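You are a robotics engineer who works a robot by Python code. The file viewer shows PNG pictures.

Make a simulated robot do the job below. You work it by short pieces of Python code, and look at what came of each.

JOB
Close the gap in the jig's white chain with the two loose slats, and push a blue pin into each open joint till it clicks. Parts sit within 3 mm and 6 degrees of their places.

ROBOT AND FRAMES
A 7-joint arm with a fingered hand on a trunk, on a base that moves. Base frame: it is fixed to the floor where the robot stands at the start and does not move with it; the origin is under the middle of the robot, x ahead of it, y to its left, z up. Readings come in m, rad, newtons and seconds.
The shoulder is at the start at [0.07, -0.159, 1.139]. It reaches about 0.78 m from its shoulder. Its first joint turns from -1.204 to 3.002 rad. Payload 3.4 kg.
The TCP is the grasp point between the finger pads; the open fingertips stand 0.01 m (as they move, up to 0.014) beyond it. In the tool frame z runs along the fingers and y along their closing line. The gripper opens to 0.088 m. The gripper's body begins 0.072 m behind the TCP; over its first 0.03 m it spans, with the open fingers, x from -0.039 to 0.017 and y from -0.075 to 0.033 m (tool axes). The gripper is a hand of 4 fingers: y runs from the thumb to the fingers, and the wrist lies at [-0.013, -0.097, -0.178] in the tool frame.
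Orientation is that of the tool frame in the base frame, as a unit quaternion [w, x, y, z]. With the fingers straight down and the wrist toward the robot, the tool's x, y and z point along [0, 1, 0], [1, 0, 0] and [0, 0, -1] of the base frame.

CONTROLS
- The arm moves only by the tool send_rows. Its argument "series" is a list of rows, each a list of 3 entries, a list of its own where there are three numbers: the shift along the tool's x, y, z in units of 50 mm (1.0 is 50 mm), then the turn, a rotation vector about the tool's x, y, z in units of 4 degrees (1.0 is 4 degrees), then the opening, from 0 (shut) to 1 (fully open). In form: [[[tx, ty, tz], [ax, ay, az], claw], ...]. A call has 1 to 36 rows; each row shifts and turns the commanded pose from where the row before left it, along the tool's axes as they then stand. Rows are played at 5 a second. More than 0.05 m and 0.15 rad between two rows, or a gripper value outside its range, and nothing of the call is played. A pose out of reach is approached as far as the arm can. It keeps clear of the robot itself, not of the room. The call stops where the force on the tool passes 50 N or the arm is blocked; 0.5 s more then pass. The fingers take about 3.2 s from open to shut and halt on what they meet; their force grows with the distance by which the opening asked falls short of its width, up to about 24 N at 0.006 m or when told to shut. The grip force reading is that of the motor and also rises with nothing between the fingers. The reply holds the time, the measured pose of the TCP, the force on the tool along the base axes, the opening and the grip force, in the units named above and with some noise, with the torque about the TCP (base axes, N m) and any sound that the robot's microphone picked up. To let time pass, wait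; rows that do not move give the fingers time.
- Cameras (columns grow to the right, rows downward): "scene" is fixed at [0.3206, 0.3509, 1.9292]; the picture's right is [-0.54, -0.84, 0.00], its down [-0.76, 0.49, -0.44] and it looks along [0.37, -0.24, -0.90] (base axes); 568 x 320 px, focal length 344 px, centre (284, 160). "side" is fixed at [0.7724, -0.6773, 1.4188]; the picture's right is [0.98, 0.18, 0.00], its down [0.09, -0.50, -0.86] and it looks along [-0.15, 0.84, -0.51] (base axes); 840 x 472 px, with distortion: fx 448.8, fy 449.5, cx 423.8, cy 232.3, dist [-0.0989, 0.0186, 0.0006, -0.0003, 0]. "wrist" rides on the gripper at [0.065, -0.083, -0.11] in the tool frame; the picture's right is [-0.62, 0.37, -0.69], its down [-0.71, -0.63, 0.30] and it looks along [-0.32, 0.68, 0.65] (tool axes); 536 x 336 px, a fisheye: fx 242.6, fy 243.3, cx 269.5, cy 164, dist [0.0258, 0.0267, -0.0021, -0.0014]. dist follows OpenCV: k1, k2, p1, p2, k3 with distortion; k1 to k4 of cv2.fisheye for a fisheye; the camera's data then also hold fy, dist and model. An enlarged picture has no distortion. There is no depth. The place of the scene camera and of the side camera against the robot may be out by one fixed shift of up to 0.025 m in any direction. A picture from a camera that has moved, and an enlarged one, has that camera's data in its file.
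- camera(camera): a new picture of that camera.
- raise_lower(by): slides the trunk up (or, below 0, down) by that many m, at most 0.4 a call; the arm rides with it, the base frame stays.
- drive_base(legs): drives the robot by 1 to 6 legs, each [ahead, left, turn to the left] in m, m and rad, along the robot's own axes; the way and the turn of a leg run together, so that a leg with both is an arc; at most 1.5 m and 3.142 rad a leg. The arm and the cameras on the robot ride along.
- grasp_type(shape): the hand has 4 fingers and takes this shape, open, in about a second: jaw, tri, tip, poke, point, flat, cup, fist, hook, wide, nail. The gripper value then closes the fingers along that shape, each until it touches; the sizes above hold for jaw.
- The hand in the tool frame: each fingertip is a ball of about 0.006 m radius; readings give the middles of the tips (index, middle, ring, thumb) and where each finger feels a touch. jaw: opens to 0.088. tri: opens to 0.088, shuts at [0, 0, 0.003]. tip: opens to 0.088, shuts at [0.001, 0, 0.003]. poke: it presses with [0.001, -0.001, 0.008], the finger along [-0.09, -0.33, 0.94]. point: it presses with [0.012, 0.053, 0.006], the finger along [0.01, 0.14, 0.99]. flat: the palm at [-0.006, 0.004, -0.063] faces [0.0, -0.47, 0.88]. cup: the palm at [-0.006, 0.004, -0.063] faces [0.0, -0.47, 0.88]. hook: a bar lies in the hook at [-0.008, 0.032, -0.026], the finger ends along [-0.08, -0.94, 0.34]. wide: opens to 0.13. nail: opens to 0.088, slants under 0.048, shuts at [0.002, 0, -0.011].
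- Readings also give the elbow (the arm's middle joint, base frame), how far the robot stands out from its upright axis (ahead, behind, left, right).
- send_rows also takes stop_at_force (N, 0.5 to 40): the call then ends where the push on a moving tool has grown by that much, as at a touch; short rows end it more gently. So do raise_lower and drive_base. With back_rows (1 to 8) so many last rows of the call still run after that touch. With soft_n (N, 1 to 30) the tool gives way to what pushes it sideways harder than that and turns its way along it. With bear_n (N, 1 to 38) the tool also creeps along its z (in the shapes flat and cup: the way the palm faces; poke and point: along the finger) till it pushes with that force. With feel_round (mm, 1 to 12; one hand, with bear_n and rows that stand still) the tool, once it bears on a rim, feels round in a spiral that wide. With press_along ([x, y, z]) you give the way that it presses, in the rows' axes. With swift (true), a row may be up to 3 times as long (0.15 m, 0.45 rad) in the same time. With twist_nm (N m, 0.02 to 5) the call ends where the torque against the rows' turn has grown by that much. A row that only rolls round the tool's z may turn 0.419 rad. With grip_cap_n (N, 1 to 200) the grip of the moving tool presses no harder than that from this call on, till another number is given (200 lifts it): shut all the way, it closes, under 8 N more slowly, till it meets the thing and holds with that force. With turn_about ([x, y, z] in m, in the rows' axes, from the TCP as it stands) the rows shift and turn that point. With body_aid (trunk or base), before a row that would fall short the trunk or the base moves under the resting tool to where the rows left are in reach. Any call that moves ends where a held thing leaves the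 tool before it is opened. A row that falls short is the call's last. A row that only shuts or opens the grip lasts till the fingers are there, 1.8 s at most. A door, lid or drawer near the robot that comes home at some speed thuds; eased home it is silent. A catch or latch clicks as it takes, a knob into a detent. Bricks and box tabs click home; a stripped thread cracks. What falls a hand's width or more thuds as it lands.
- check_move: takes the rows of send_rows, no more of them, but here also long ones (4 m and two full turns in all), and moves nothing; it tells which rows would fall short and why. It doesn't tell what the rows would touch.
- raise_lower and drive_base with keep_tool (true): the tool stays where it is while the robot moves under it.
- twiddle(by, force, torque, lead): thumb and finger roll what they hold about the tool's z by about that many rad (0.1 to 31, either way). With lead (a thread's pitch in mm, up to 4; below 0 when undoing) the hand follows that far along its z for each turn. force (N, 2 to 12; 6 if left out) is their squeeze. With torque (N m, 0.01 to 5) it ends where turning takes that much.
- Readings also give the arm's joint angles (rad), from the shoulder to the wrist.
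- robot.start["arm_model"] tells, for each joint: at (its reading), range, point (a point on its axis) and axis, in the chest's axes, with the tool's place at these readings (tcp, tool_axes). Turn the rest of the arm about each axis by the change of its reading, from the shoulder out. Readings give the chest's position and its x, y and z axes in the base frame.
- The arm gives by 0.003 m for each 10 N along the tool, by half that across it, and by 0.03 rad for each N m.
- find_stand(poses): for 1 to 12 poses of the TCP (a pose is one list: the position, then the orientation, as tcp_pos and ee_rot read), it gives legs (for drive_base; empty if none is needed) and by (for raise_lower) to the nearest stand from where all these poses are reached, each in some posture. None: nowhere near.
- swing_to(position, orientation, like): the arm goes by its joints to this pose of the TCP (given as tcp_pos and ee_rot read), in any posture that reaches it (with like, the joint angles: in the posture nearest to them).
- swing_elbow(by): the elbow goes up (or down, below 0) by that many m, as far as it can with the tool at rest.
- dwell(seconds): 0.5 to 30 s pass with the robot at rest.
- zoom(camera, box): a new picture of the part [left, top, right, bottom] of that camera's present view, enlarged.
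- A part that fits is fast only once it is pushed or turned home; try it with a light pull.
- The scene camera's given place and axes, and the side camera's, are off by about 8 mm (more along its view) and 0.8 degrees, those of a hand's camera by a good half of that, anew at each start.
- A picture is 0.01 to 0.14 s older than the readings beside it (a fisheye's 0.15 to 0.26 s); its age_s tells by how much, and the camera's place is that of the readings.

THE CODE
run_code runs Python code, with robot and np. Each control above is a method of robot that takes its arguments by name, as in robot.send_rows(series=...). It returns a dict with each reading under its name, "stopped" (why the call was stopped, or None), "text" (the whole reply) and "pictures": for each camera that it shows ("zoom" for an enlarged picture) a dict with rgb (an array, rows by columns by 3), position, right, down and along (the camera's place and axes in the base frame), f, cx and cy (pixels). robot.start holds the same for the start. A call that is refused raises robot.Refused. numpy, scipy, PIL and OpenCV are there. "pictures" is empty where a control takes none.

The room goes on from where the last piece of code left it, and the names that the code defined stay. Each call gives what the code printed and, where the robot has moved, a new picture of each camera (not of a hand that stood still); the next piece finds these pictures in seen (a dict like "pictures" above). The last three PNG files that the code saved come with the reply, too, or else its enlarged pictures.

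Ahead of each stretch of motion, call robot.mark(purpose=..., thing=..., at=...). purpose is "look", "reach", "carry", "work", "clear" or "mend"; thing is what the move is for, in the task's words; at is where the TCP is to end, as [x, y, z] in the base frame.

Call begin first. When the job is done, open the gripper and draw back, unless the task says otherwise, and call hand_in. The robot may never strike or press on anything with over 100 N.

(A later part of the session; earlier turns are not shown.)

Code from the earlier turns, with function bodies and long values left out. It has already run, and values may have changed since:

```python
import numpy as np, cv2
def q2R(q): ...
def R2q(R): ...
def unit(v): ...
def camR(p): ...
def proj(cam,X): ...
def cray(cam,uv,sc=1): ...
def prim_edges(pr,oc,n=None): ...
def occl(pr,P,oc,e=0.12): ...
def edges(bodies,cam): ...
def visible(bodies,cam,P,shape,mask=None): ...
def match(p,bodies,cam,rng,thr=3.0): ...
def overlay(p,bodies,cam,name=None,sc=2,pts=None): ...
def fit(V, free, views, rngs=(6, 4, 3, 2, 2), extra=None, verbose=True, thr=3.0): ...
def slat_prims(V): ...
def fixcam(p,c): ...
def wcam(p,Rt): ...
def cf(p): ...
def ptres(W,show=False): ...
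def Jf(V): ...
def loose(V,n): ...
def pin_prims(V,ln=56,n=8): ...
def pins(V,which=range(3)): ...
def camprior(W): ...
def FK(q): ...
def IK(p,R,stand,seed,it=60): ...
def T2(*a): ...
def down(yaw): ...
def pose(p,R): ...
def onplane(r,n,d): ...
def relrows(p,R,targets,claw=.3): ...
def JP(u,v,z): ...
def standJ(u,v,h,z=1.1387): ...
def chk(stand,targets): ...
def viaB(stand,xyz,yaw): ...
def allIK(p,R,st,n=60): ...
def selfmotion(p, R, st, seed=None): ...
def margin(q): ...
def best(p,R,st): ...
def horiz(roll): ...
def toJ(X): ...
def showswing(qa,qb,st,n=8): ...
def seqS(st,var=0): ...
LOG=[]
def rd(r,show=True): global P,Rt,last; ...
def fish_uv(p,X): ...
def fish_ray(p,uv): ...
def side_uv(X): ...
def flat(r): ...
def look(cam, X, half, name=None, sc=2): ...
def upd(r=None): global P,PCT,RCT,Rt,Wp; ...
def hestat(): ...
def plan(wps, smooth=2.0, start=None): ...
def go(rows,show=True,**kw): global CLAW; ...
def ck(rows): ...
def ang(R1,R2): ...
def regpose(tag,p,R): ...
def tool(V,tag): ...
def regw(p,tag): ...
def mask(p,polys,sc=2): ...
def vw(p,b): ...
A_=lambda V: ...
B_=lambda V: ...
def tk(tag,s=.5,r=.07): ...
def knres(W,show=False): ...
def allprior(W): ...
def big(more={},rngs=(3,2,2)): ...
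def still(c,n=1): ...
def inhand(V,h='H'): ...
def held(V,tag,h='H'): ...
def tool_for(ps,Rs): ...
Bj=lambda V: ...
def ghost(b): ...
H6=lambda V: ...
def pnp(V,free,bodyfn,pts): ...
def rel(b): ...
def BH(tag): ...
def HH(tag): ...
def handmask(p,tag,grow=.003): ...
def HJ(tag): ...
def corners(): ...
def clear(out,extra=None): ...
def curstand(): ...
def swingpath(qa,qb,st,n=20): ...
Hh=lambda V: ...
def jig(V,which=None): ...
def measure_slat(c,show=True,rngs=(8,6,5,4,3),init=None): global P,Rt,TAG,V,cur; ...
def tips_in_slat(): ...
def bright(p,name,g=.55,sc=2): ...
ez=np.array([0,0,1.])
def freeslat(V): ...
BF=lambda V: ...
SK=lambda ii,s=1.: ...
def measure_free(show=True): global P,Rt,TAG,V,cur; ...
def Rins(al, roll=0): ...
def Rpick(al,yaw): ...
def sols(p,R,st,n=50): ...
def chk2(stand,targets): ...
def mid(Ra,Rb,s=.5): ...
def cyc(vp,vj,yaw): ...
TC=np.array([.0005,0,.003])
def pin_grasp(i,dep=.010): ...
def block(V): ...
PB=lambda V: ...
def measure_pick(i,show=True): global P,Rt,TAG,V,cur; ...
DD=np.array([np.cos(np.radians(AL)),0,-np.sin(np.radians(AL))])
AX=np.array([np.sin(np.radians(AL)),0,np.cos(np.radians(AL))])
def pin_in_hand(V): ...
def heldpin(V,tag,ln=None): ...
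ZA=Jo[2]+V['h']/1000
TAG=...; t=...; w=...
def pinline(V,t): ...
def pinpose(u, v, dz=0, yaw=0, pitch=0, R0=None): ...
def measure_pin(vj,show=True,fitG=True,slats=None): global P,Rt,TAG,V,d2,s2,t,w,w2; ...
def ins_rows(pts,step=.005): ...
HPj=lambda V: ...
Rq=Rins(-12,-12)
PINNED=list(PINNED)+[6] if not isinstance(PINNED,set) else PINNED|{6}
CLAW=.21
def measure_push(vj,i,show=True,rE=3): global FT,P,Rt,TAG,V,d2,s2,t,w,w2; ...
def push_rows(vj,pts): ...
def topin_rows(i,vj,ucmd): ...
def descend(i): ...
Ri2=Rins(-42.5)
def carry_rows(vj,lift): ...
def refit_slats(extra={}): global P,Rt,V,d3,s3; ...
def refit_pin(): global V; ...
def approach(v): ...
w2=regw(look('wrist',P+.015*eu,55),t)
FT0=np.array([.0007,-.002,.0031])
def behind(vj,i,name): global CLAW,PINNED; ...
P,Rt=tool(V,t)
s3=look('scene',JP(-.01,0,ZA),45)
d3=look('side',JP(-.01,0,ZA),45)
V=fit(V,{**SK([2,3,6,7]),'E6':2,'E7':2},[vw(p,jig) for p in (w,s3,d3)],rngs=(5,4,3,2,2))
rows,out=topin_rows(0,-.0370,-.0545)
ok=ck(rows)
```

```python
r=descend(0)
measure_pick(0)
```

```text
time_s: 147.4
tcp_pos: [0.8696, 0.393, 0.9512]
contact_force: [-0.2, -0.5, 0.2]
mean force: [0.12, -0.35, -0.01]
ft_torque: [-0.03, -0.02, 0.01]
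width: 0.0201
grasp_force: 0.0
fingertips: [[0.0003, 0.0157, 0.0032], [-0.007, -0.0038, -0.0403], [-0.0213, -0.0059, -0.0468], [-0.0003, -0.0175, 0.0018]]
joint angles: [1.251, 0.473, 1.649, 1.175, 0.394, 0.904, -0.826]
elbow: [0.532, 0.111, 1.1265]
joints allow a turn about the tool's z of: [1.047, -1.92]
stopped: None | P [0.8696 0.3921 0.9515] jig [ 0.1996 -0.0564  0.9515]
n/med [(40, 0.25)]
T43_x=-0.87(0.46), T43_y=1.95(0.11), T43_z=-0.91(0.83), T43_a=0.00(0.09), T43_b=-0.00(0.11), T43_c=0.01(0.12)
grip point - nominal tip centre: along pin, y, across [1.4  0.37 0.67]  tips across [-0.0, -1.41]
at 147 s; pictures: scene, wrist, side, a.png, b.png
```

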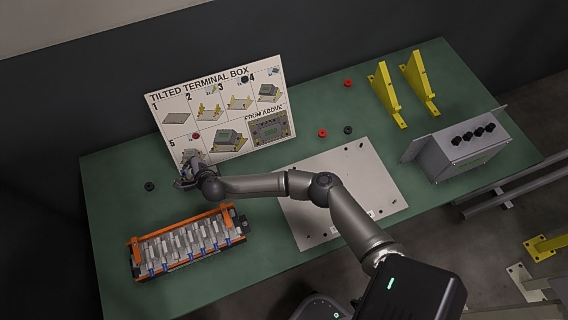

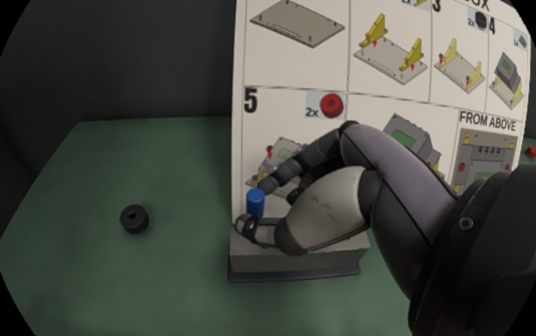

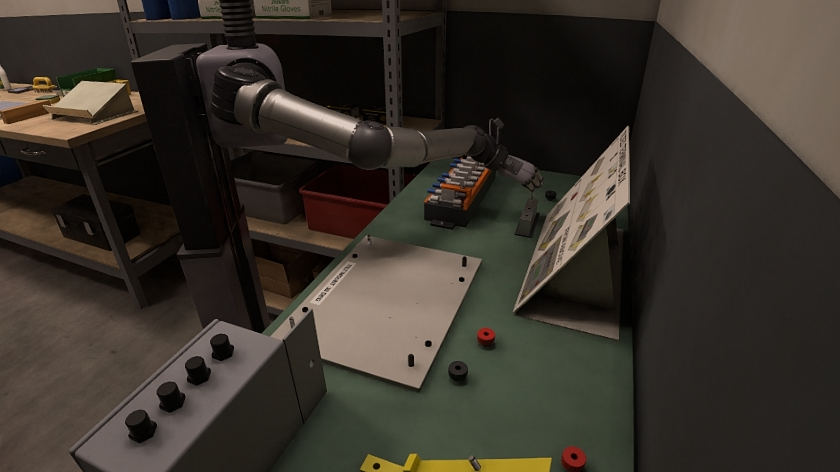

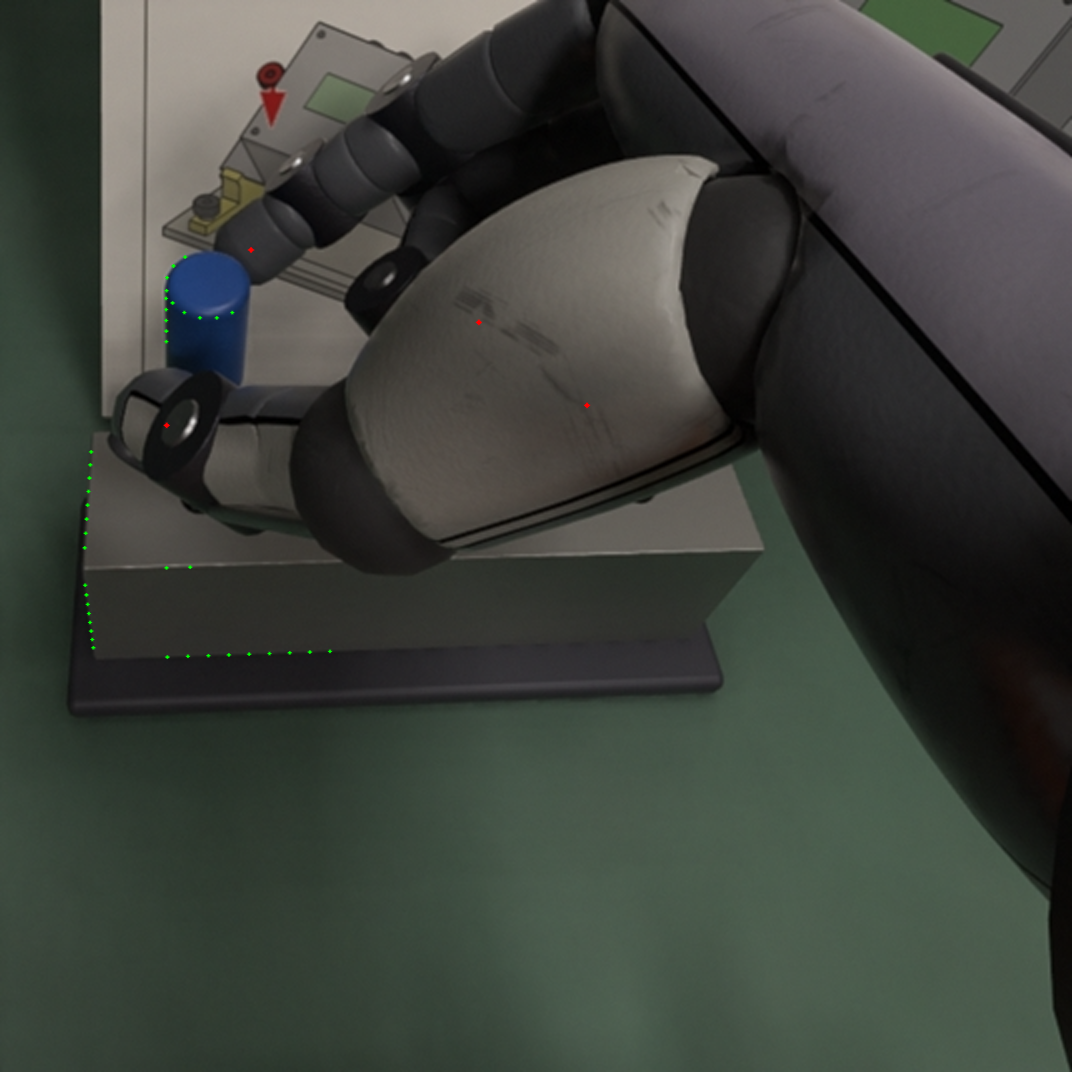

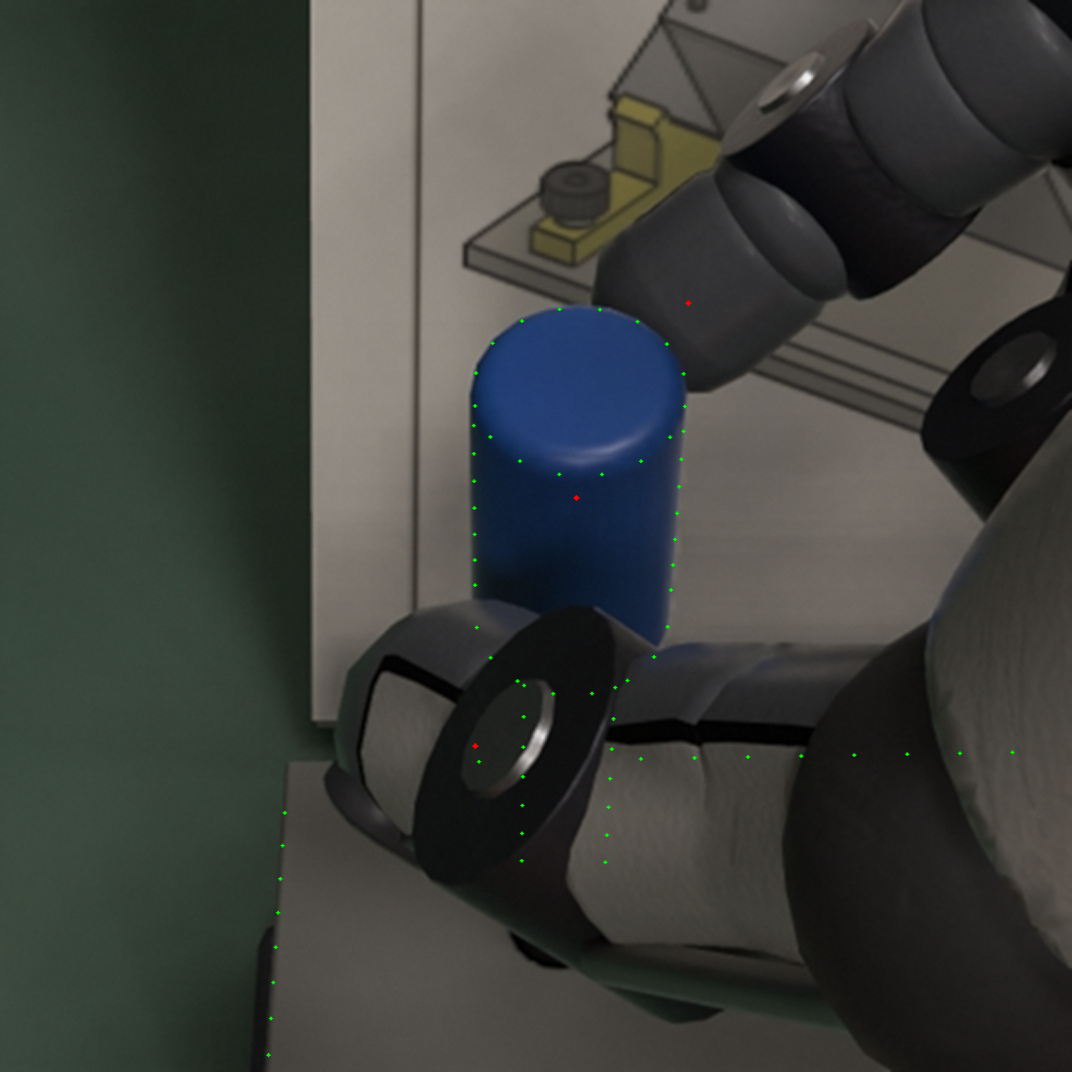

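```python
wa,wb=cur; tg_=TAG
mask(wa,[[(100,440),(110,375),(160,360),(250,375),(255,290),(210,245),(400,40),(600,0),(1072,0),(1072,900),(760,460),(700,480),(460,560),(420,585),(360,585),(300,545),(230,540),(150,495)]])
V=fit(V,tk(tg_,3,.12),[vw(wa,PB)],rngs=(5,4,3,2,2)); P,Rt=tool(V,tg_)
b=pins(V,[0])[0]; pt=Rt.T@(b[0]+b[1][:,0]*.010-P); e=np.array([AX,[0,1,0],DD])@(pt-TC); print((e*1000).round(2))
if np.abs(e).max()<.003:
    rows=relrows(P,Rt,[(P+Rt@(AX*e[0]+DD*(e[2]+.0004)+np.array([0,e[1]+.0005,0])),Rt)],.2)+still(0,3)
    r=go(rows,grip_cap_n=7)
    measure_pick(0)
```

```text
n/med [(84, 0.24)]
T43_x=-0.81(0.20), T43_y=1.93(0.08), T43_z=-1.11(0.30), T43_a=0.01(0.07), T43_b=0.01(0.10), T43_c=-0.04(0.08)
[1.2  0.32 0.64]
time_s: 149.6
tcp_pos: [0.8705, 0.3932, 0.9491]
contact_force: [-0.4, -1.0, 0.7]
mean force: [-0.1, 0.17, -0.06]
ft_torque: [0.0, -0.02, 0.0]
width: 0.006
grasp_force: 2.7
fingertips: [[0.0006, 0.0084, 0.0046], [-0.007, -0.0029, -0.0481], [-0.0209, -0.0062, -0.0533], [-0.0001, -0.0109, 0.0022]]
touch: [[0.001, 0.0045, 0.0044], -, -, [0.0015, -0.0067, 0.0031]]
joint angles: [1.251, 0.464, 1.649, 1.159, 0.396, 0.897, -0.827]
elbow: [0.5342, 0.1146, 1.1251]
joints allow a turn about the tool's z of: [1.047, -1.92]
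stopped: None | P [0.8705 0.3931 0.9483] jig [ 0.2003 -0.0553  0.9483]
n/med [(27, 0.24)]
T44_x=-0.01(0.92), T44_y=2.07(0.16), T44_z=0.09(2.24), T44_a=-0.00(0.12), T44_b=0.00(0.12), T44_c=0.01(0.12)
grip point - nominal tip centre: along pin, y, across [-0.73 -0.47 -1.25]  tips across [1.2, -0.99]
at 150 s; pictures: scene, wrist, side, a.png, b.png
```

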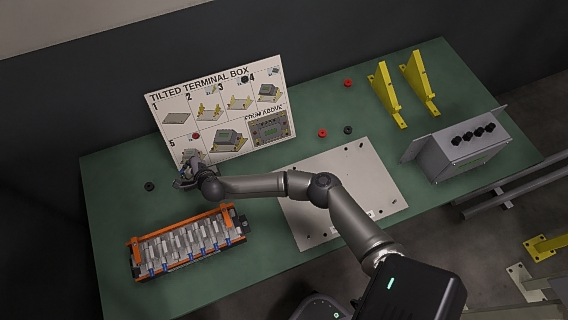

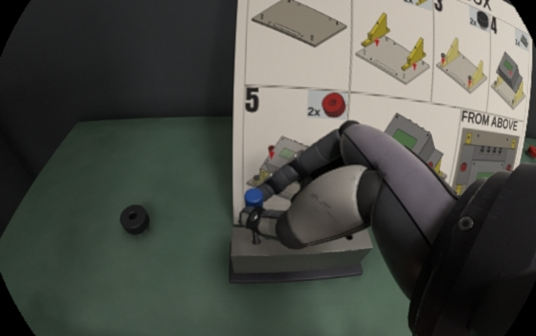

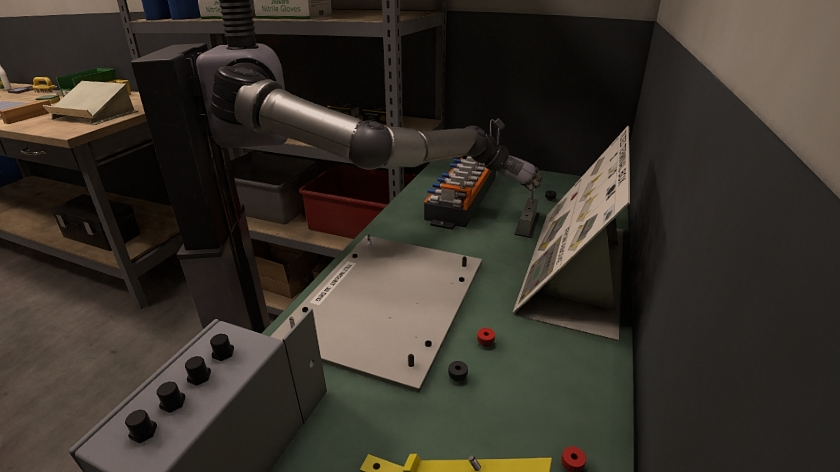

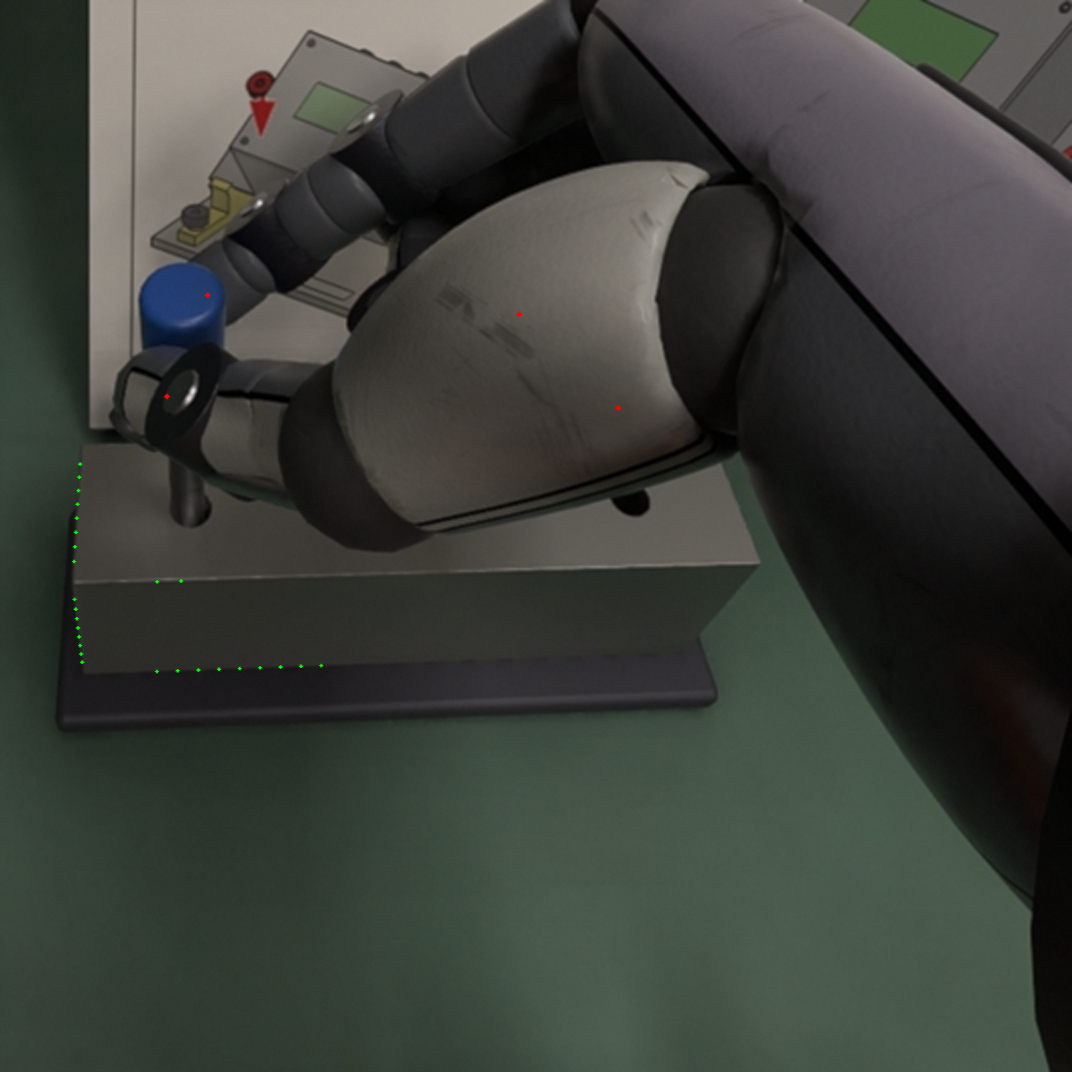

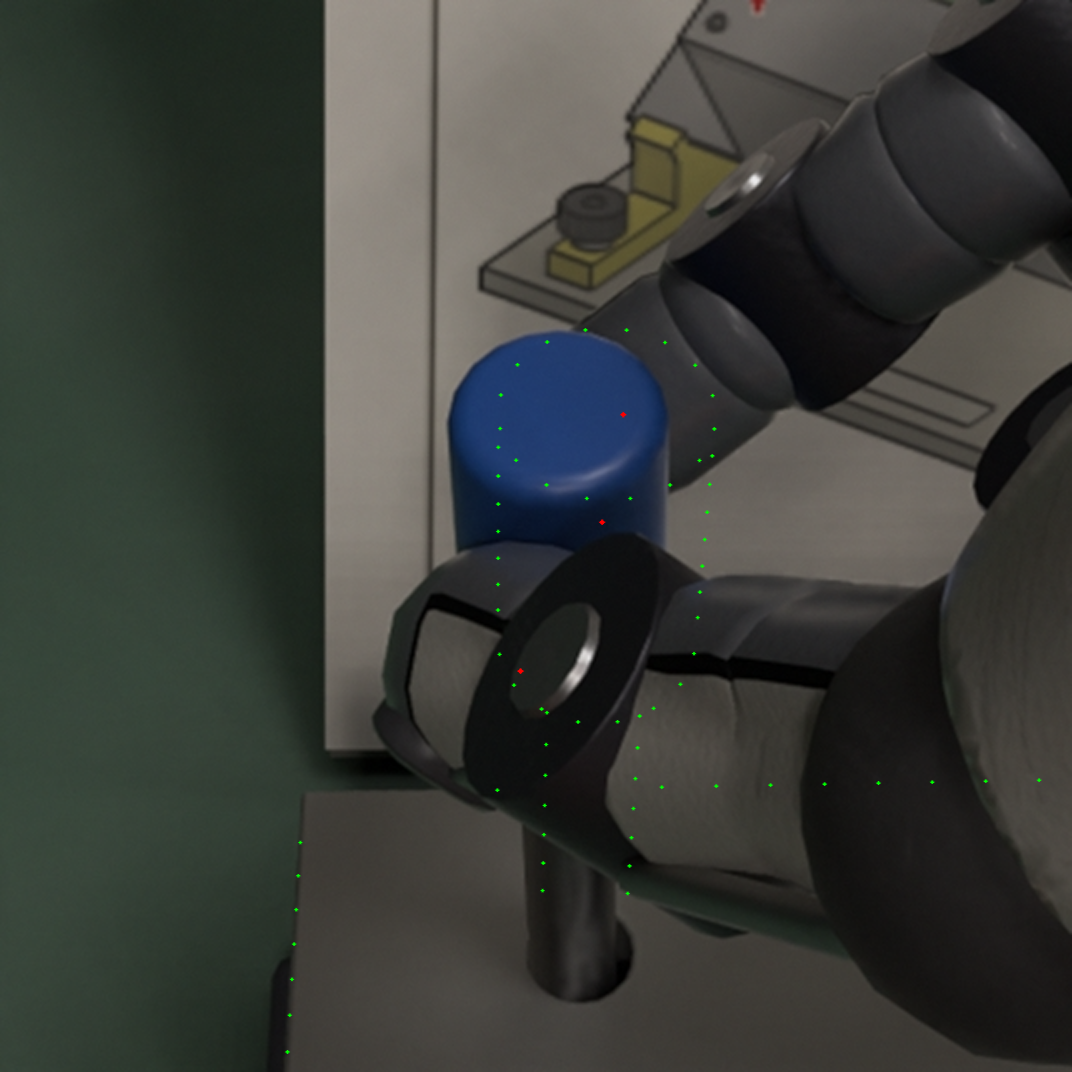

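```python
c=robot.camera(camera='wrist'); print(c['text'])
measure_pick(0)
```

```text
taken
n/med [(27, 0.2)]
T45_x=0.09(0.91), T45_y=2.07(0.16), T45_z=-0.15(2.21), T45_a=-0.00(0.12), T45_b=-0.00(0.12), T45_c=0.01(0.12)
grip point - nominal tip centre: along pin, y, across [-0.97 -0.56 -1.31]  tips across [1.2, -0.99]
at 150 s; pictures: a.png, b.png
```

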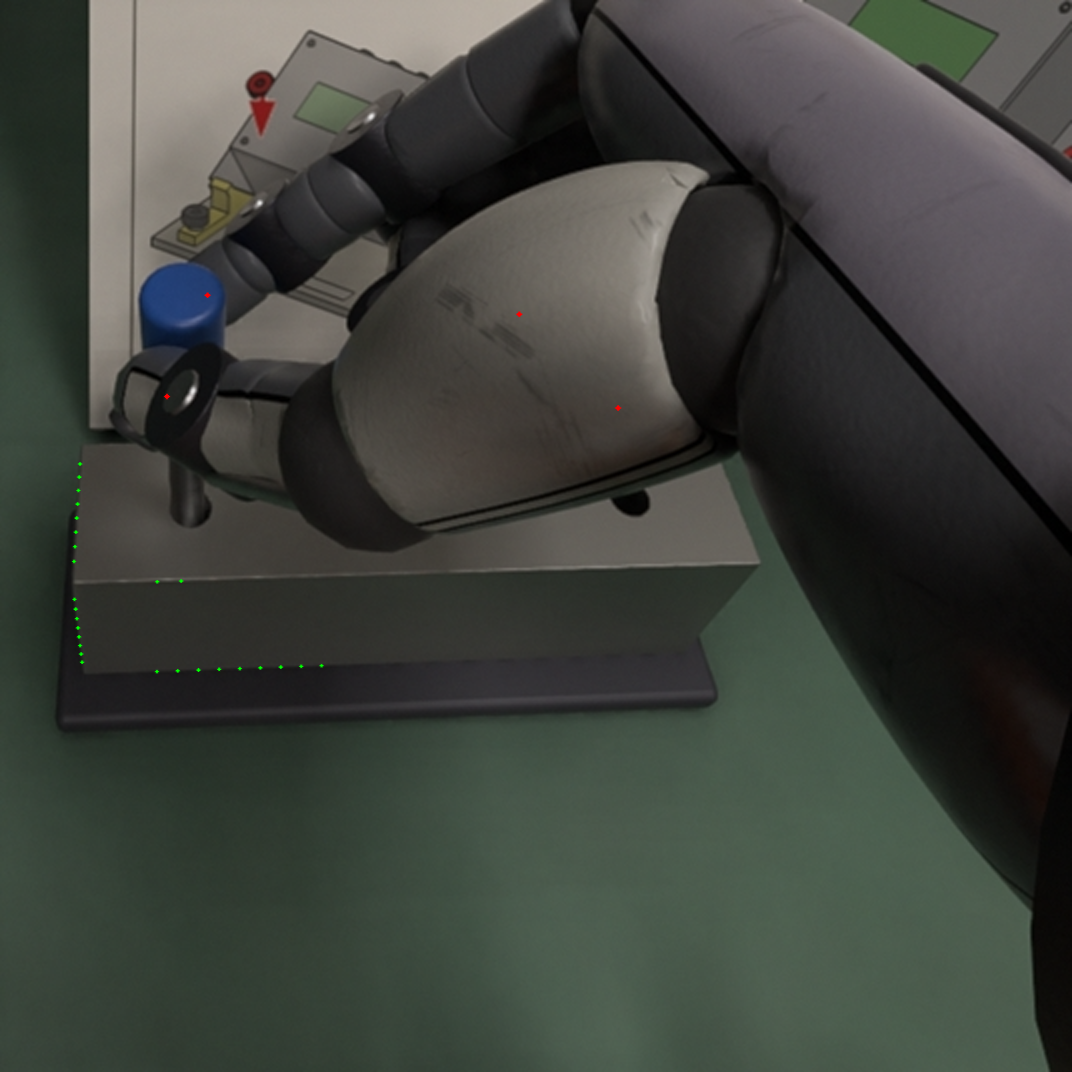

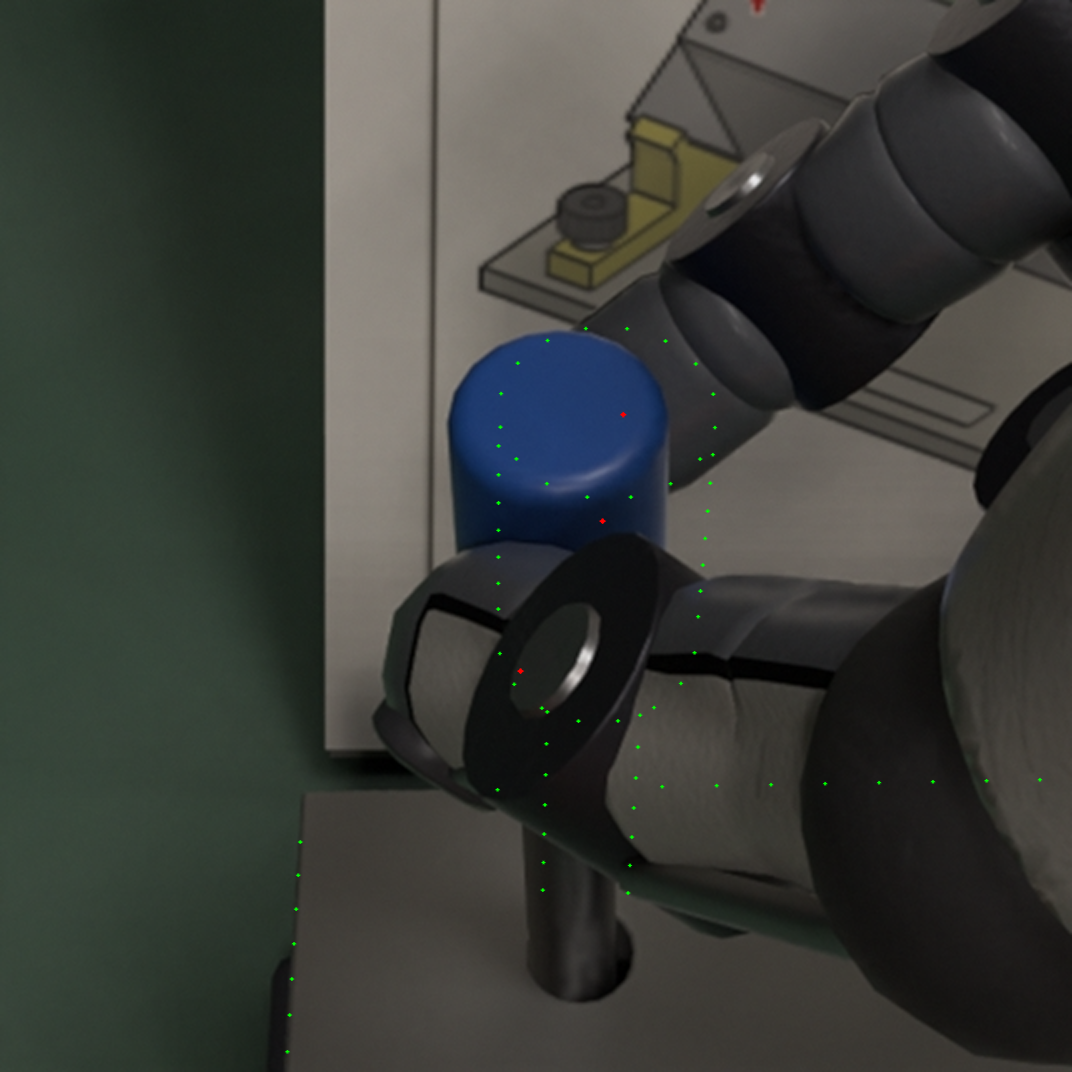

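```python
r=go(still(0,1))
measure_pick(0)
```

```text
time_s: 150.0
tcp_pos: [0.8705, 0.393, 0.9492]
contact_force: [0.9, 0.4, -0.5]
mean force: [0.01, -0.58, -0.07]
ft_torque: [0.0, 0.0, 0.0]
width: 0.0046
grasp_force: 3.5
fingertips: [[0.0006, 0.0084, 0.0046], [-0.0067, -0.0023, -0.0475], [-0.0211, -0.0041, -0.054], [-0.0006, -0.0112, 0.0029]]
touch: [[0.0015, 0.0054, 0.0047], -, -, [0.001, -0.0072, 0.0028]]
joint angles: [1.251, 0.464, 1.649, 1.159, 0.396, 0.897, -0.827]
elbow: [0.5342, 0.1146, 1.1251]
joints allow a turn about the tool's z of: [1.047, -1.92]
stopped: None | P [0.8705 0.3928 0.9485] jig [ 0.2004 -0.0555  0.9485]
n/med [(27, 0.23)]
T46_x=-0.03(0.91), T46_y=2.18(0.17), T46_z=0.25(2.20), T46_a=-0.00(0.12), T46_b=0.00(0.12), T46_c=0.01(0.12)
grip point - nominal tip centre: along pin, y, across [-0.44 -0.53 -1.16]  tips across [1.2, -0.85]
at 150 s; pictures: scene, wrist, side, a.png, b.png
```

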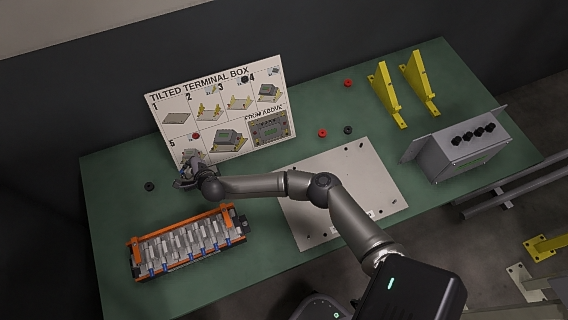

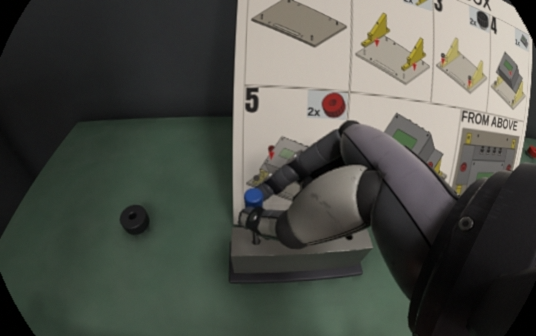

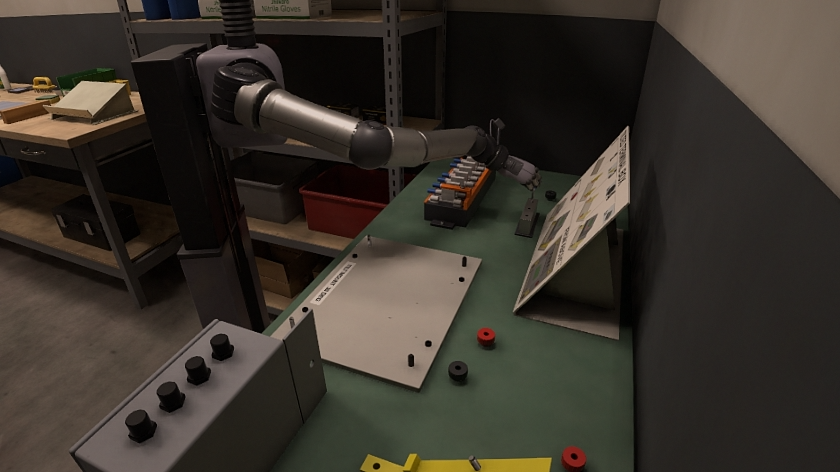

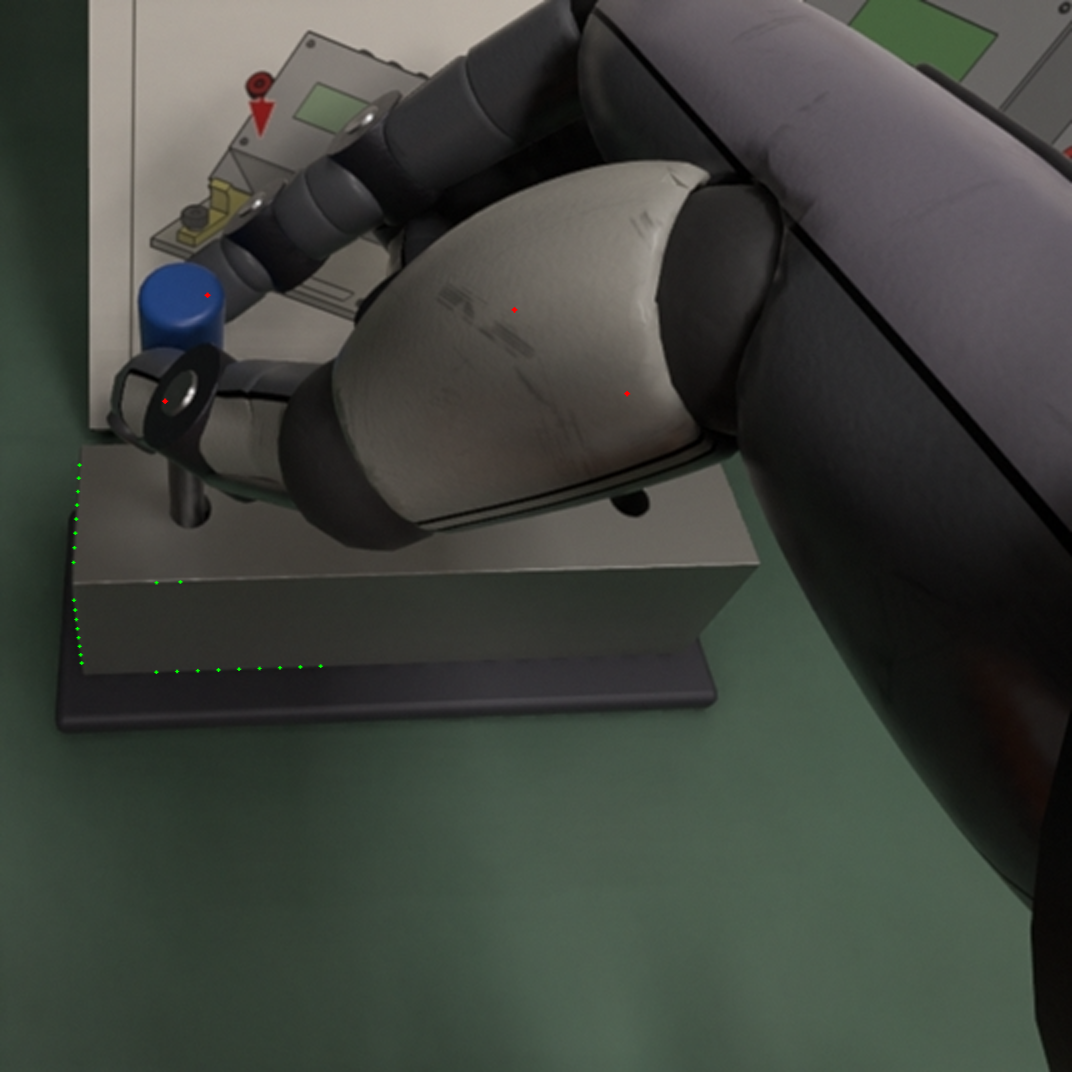

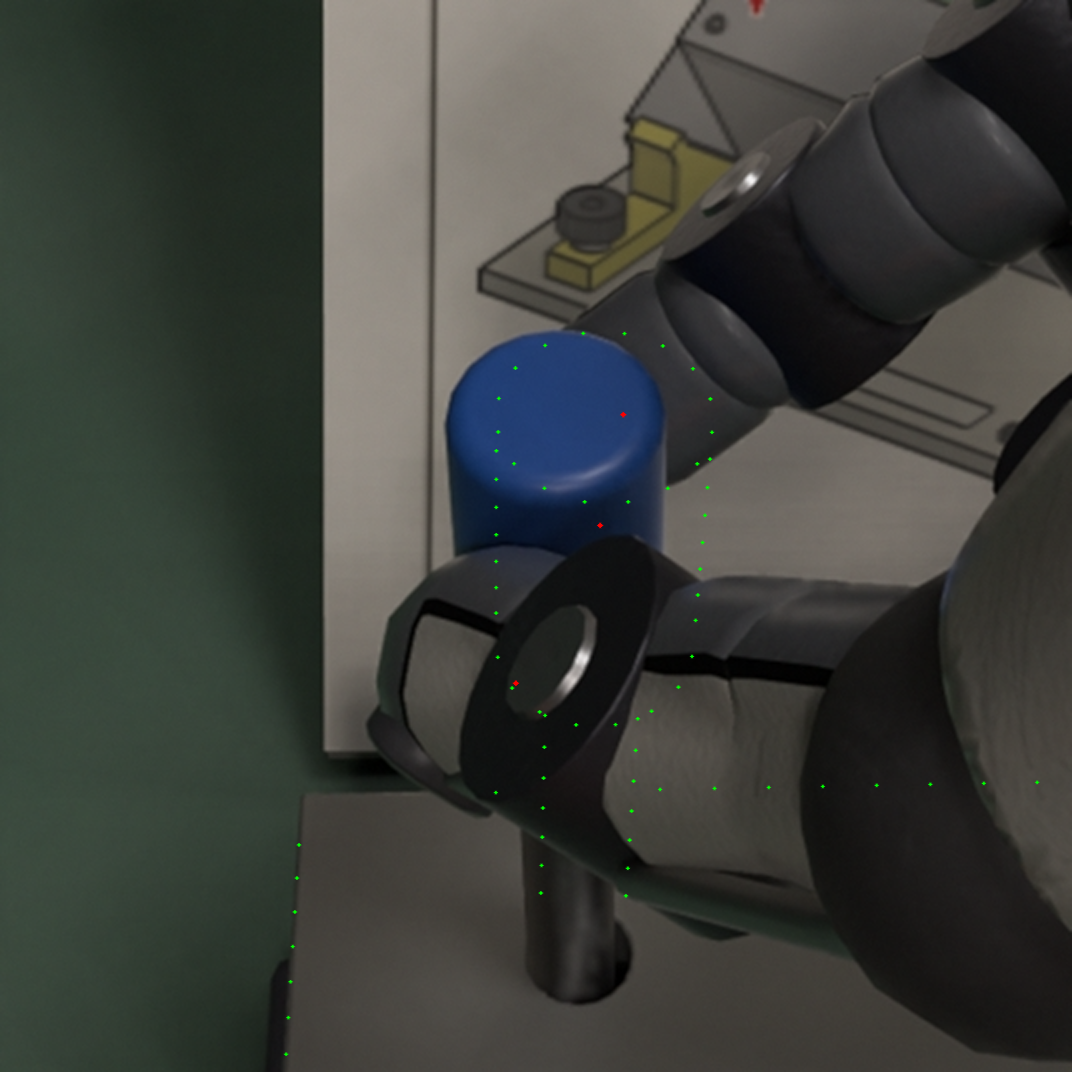

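```python
for l in LOG[-24:]: print(l['time_s'],l['width'],l['grasp_force'],l['fingertips'][0],l['fingertips'][3],l.get('touch'))
```

```text
72.9 0.0344 0.0 [0.007, 0.0222, 0.0027] [-0.0004, -0.0232, 0.0026] None
73.8 0.0869 0.0 [0.0013, 0.0494, 0.0015] [-0.0004, -0.0493, 0.002] None
78.5 0.0265 0.0 [-0.0001, 0.021, 0.0034] [0.0005, -0.0194, 0.0027] None
80.4 0.0196 0.0 [0.0001, 0.0156, 0.0033] [0.0003, -0.017, 0.0033] None
82.3 0.0069 6.6 [0.0011, 0.0098, 0.0038] [-0.0006, -0.0101, 0.0014] [[0.001, 0.0064, 0.0043], None, None, [0.0009, -0.0051, 0.003]]
84.0 0.0068 7.2 [0.0011, 0.0098, 0.0038] [-0.0006, -0.0101, 0.0014] [[0.0009, 0.0066, 0.0037], None, None, [0.0009, -0.0058, 0.0033]]
90.7 0.0068 6.8 [0.0011, 0.0098, 0.0038] [-0.0001, -0.0096, 0.0021] [[0.0006, 0.0059, 0.0042], None, None, [0.0011, -0.0065, 0.0034]]
93.0 0.0068 6.8 [0.0011, 0.0098, 0.0038] [-0.0001, -0.0096, 0.0021] [[0.001, 0.0056, 0.0042], None, None, [0.0015, -0.0061, 0.0027]]
96.1 0.0066 7.1 [0.0005, 0.0085, 0.004] [0.0018, -0.0086, 0.0017] [[0.002, 0.0058, 0.004], None, None, [0.0025, -0.0052, 0.0035]]
99.9 0.0 2.9 [0.0019, 0.0028, 0.0031] [-0.0004, -0.0063, 0.0031] None
103.1 0.0 7.0 [0.002, 0.0018, 0.0029] [-0.0004, -0.0063, 0.0031] [None, None, None, [-0.0009, -0.0036, 0.006]]
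104.7 0.0 7.3 [0.0024, 0.0028, 0.0033] [0.0003, -0.005, 0.0026] [None, None, None, [-0.0015, -0.0036, 0.0062]]
111.8 0.0242 0.1 [0.0002, 0.0191, 0.0037] [-0.0006, -0.0186, 0.003] None
113.7 0.0203 0.0 [0.0005, 0.0156, 0.0046] [-0.0006, -0.0173, 0.0025] None
115.5 0.0116 7.3 [0.001, 0.0089, 0.0026] [-0.0005, -0.0112, 0.0016] [[0.0018, 0.0048, 0.003], None, None, [0.0, -0.0063, 0.0018]]
123.3 0.0116 7.2 [0.001, 0.0089, 0.0026] [-0.0005, -0.0112, 0.0016] [[0.0003, 0.005, 0.0031], None, None, [0.0003, -0.0063, 0.0021]]
125.0 0.0116 6.6 [0.001, 0.0089, 0.0026] [-0.0005, -0.0112, 0.0016] [[0.0012, 0.0042, 0.0029], None, None, [0.0001, -0.006, 0.0013]]
127.3 0.0116 7.0 [0.001, 0.0089, 0.0026] [0.0018, -0.0116, 0.0021] [[0.0009, 0.0053, 0.0032], None, None, [0.0011, -0.006, 0.0016]]
131.1 0.0 3.0 [0.0019, 0.0003, 0.0031] [-0.0004, -0.0073, 0.0025] None
138.4 0.0 7.2 [0.004, 0.0009, 0.0036] [-0.0029, -0.0041, 0.0023] [None, None, None, [-0.0027, -0.0044, 0.0079]]
145.6 0.0268 0.1 [0.0003, 0.0192, 0.0027] [0.0002, -0.0201, 0.0024] None
147.4 0.0201 0.0 [0.0003, 0.0157, 0.0032] [-0.0003, -0.0175, 0.0018] None
149.6 0.006 2.7 [0.0006, 0.0084, 0.0046] [-0.0001, -0.0109, 0.0022] [[0.001, 0.0045, 0.0044], None, None, [0.0015, -0.0067, 0.0031]]
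150.0 0.0046 3.5 [0.0006, 0.0084, 0.0046] [-0.0006, -0.0112, 0.0029] [[0.0015, 0.0054, 0.0047], None, None, [0.001, -0.0072, 0.0028]]
at 150 s; pictures: none, as the robot has not moved
```

```python
hov=JP(-.152,.0381,ZA+.020)-Ri2@TC
robot.mark(purpose='carry',thing='third blue pin',at=[float(x) for x in hov])
Pk,Rk=P.copy(),Rt.copy()
rows=relrows(P,Rt,[(P+ez*z,Rt) for z in (.002,.007,.014,.022)],0)
r=go(rows)
w2=look('wrist',P+Rt@TC-.01*ez,50,'ow.png'); d2=look('side',P-.02*ez,40,'od.png',1.5)
```

```text
time_s: 151.3
tcp_pos: [0.8684, 0.3948, 0.9729]
contact_force: [-0.2, -0.4, -0.3]
ft_torque: [0.02, 0.01, 0.01]
width: 0.0051
grasp_force: 3.5
fingertips: [[0.0006, 0.0084, 0.0046], [-0.0067, -0.0022, -0.0458], [-0.0209, -0.0049, -0.0522], [0.0002, -0.0119, 0.0033]]
touch: [[0.0008, 0.0054, 0.0044], -, -, [0.0006, -0.0063, 0.0044]]
joint angles: [1.276, 0.482, 1.684, 1.204, 0.428, 0.946, -0.873]
elbow: [0.5343, 0.111, 1.1311]
joints allow a turn about the tool's z of: [1.047, -2.094]
stopped: None | P [0.8695 0.3939 0.9707] jig [ 0.1992 -0.0547  0.9707]
at 151 s; pictures: scene, wrist, side, ow.png, od.png
```

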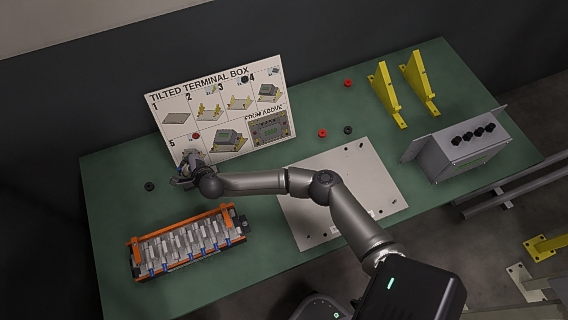

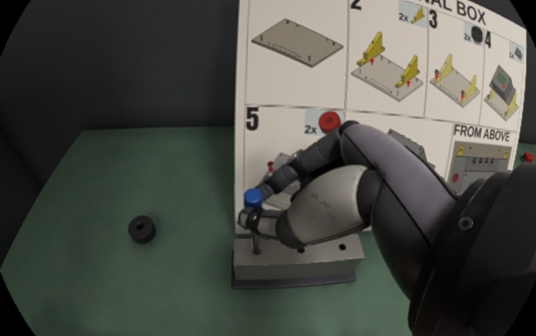

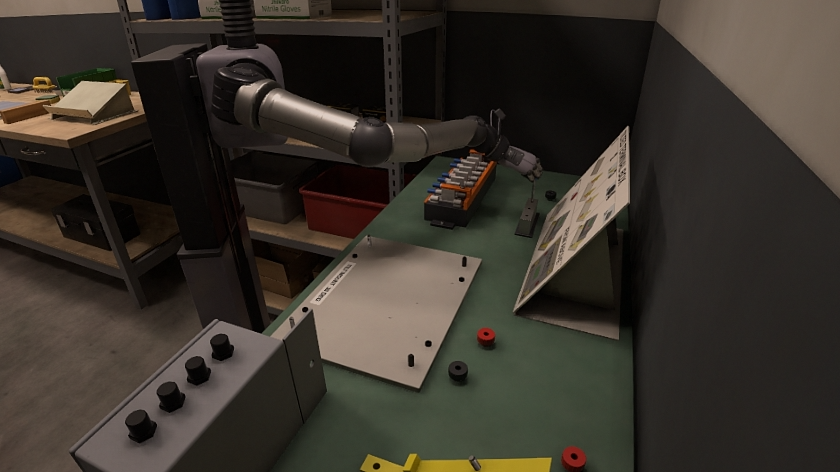

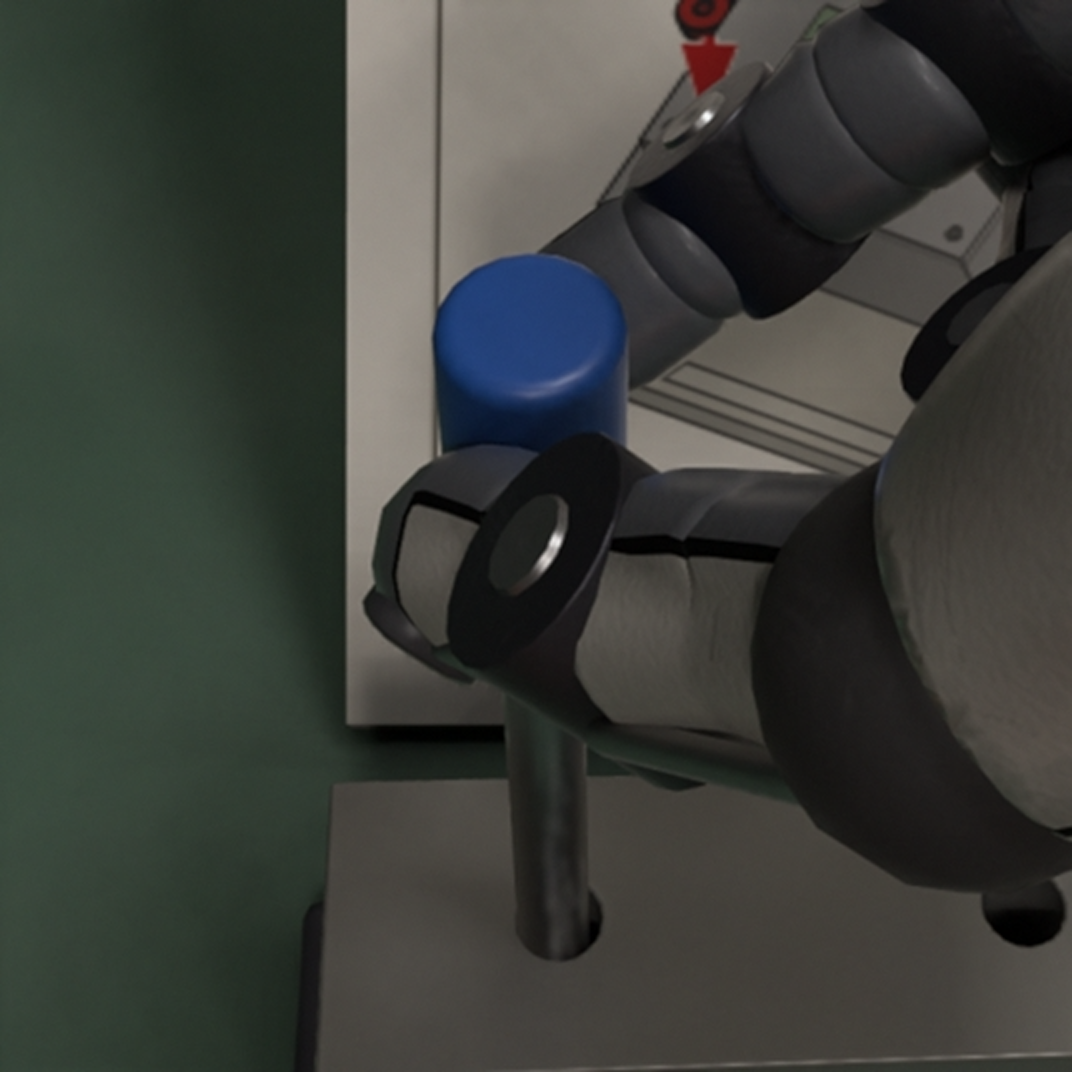

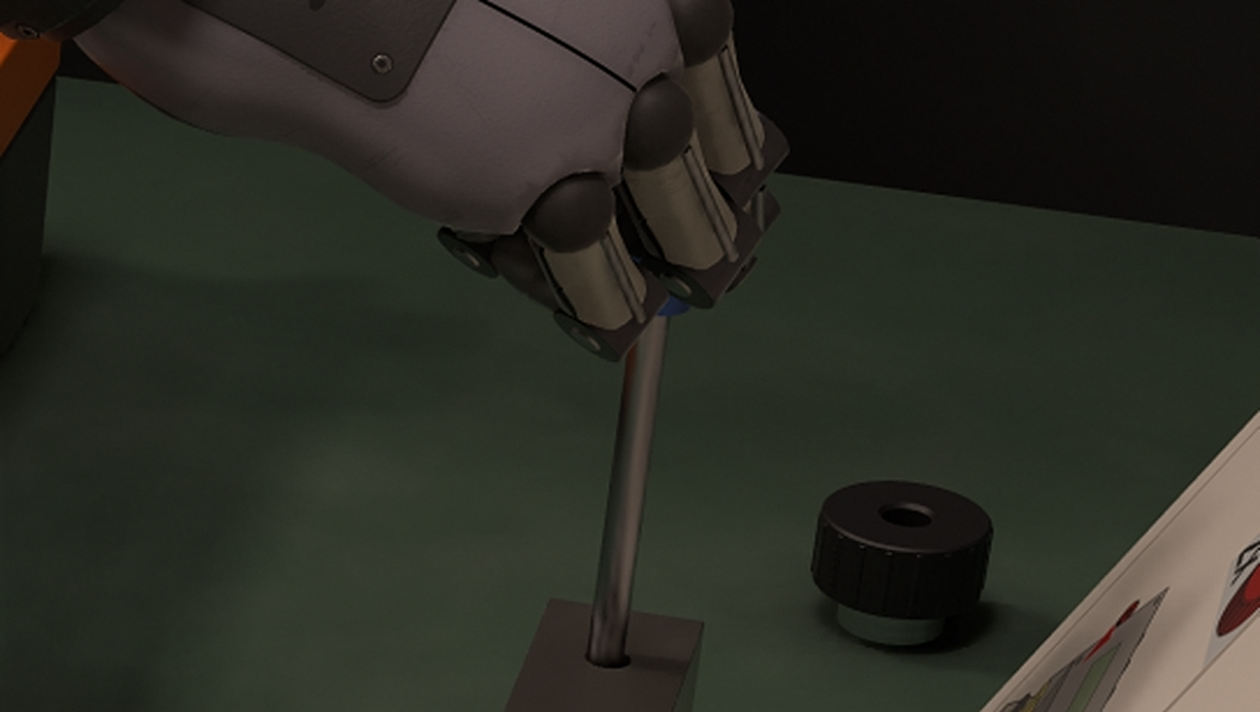

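```python
r=go(still(0,2),grip_cap_n=8)
w2=look('wrist',P+Rt@TC-.01*ez,50,'ow.png')
```

```text
time_s: 151.7
tcp_pos: [0.8685, 0.3947, 0.973]
contact_force: [0.0, -0.7, 0.1]
mean force: [0.09, 0.17, -0.66]
ft_torque: [-0.03, 0.03, 0.0]
width: 0.0055
grasp_force: 3.6
fingertips: [[0.0006, 0.0084, 0.0046], [-0.0067, -0.0022, -0.0458], [-0.0209, -0.0049, -0.0522], [0.0002, -0.0111, 0.0023]]
touch: [[0.0011, 0.005, 0.0042], -, -, [0.0006, -0.0069, 0.0032]]
joint angles: [1.278, 0.482, 1.684, 1.204, 0.428, 0.946, -0.873]
elbow: [0.5343, 0.111, 1.1311]
joints allow a turn about the tool's z of: [1.047, -2.094]
stopped: None | P [0.8697 0.3939 0.9708] jig [ 0.1994 -0.0546  0.9708]
at 152 s; pictures: scene, wrist, side, ow.png
```

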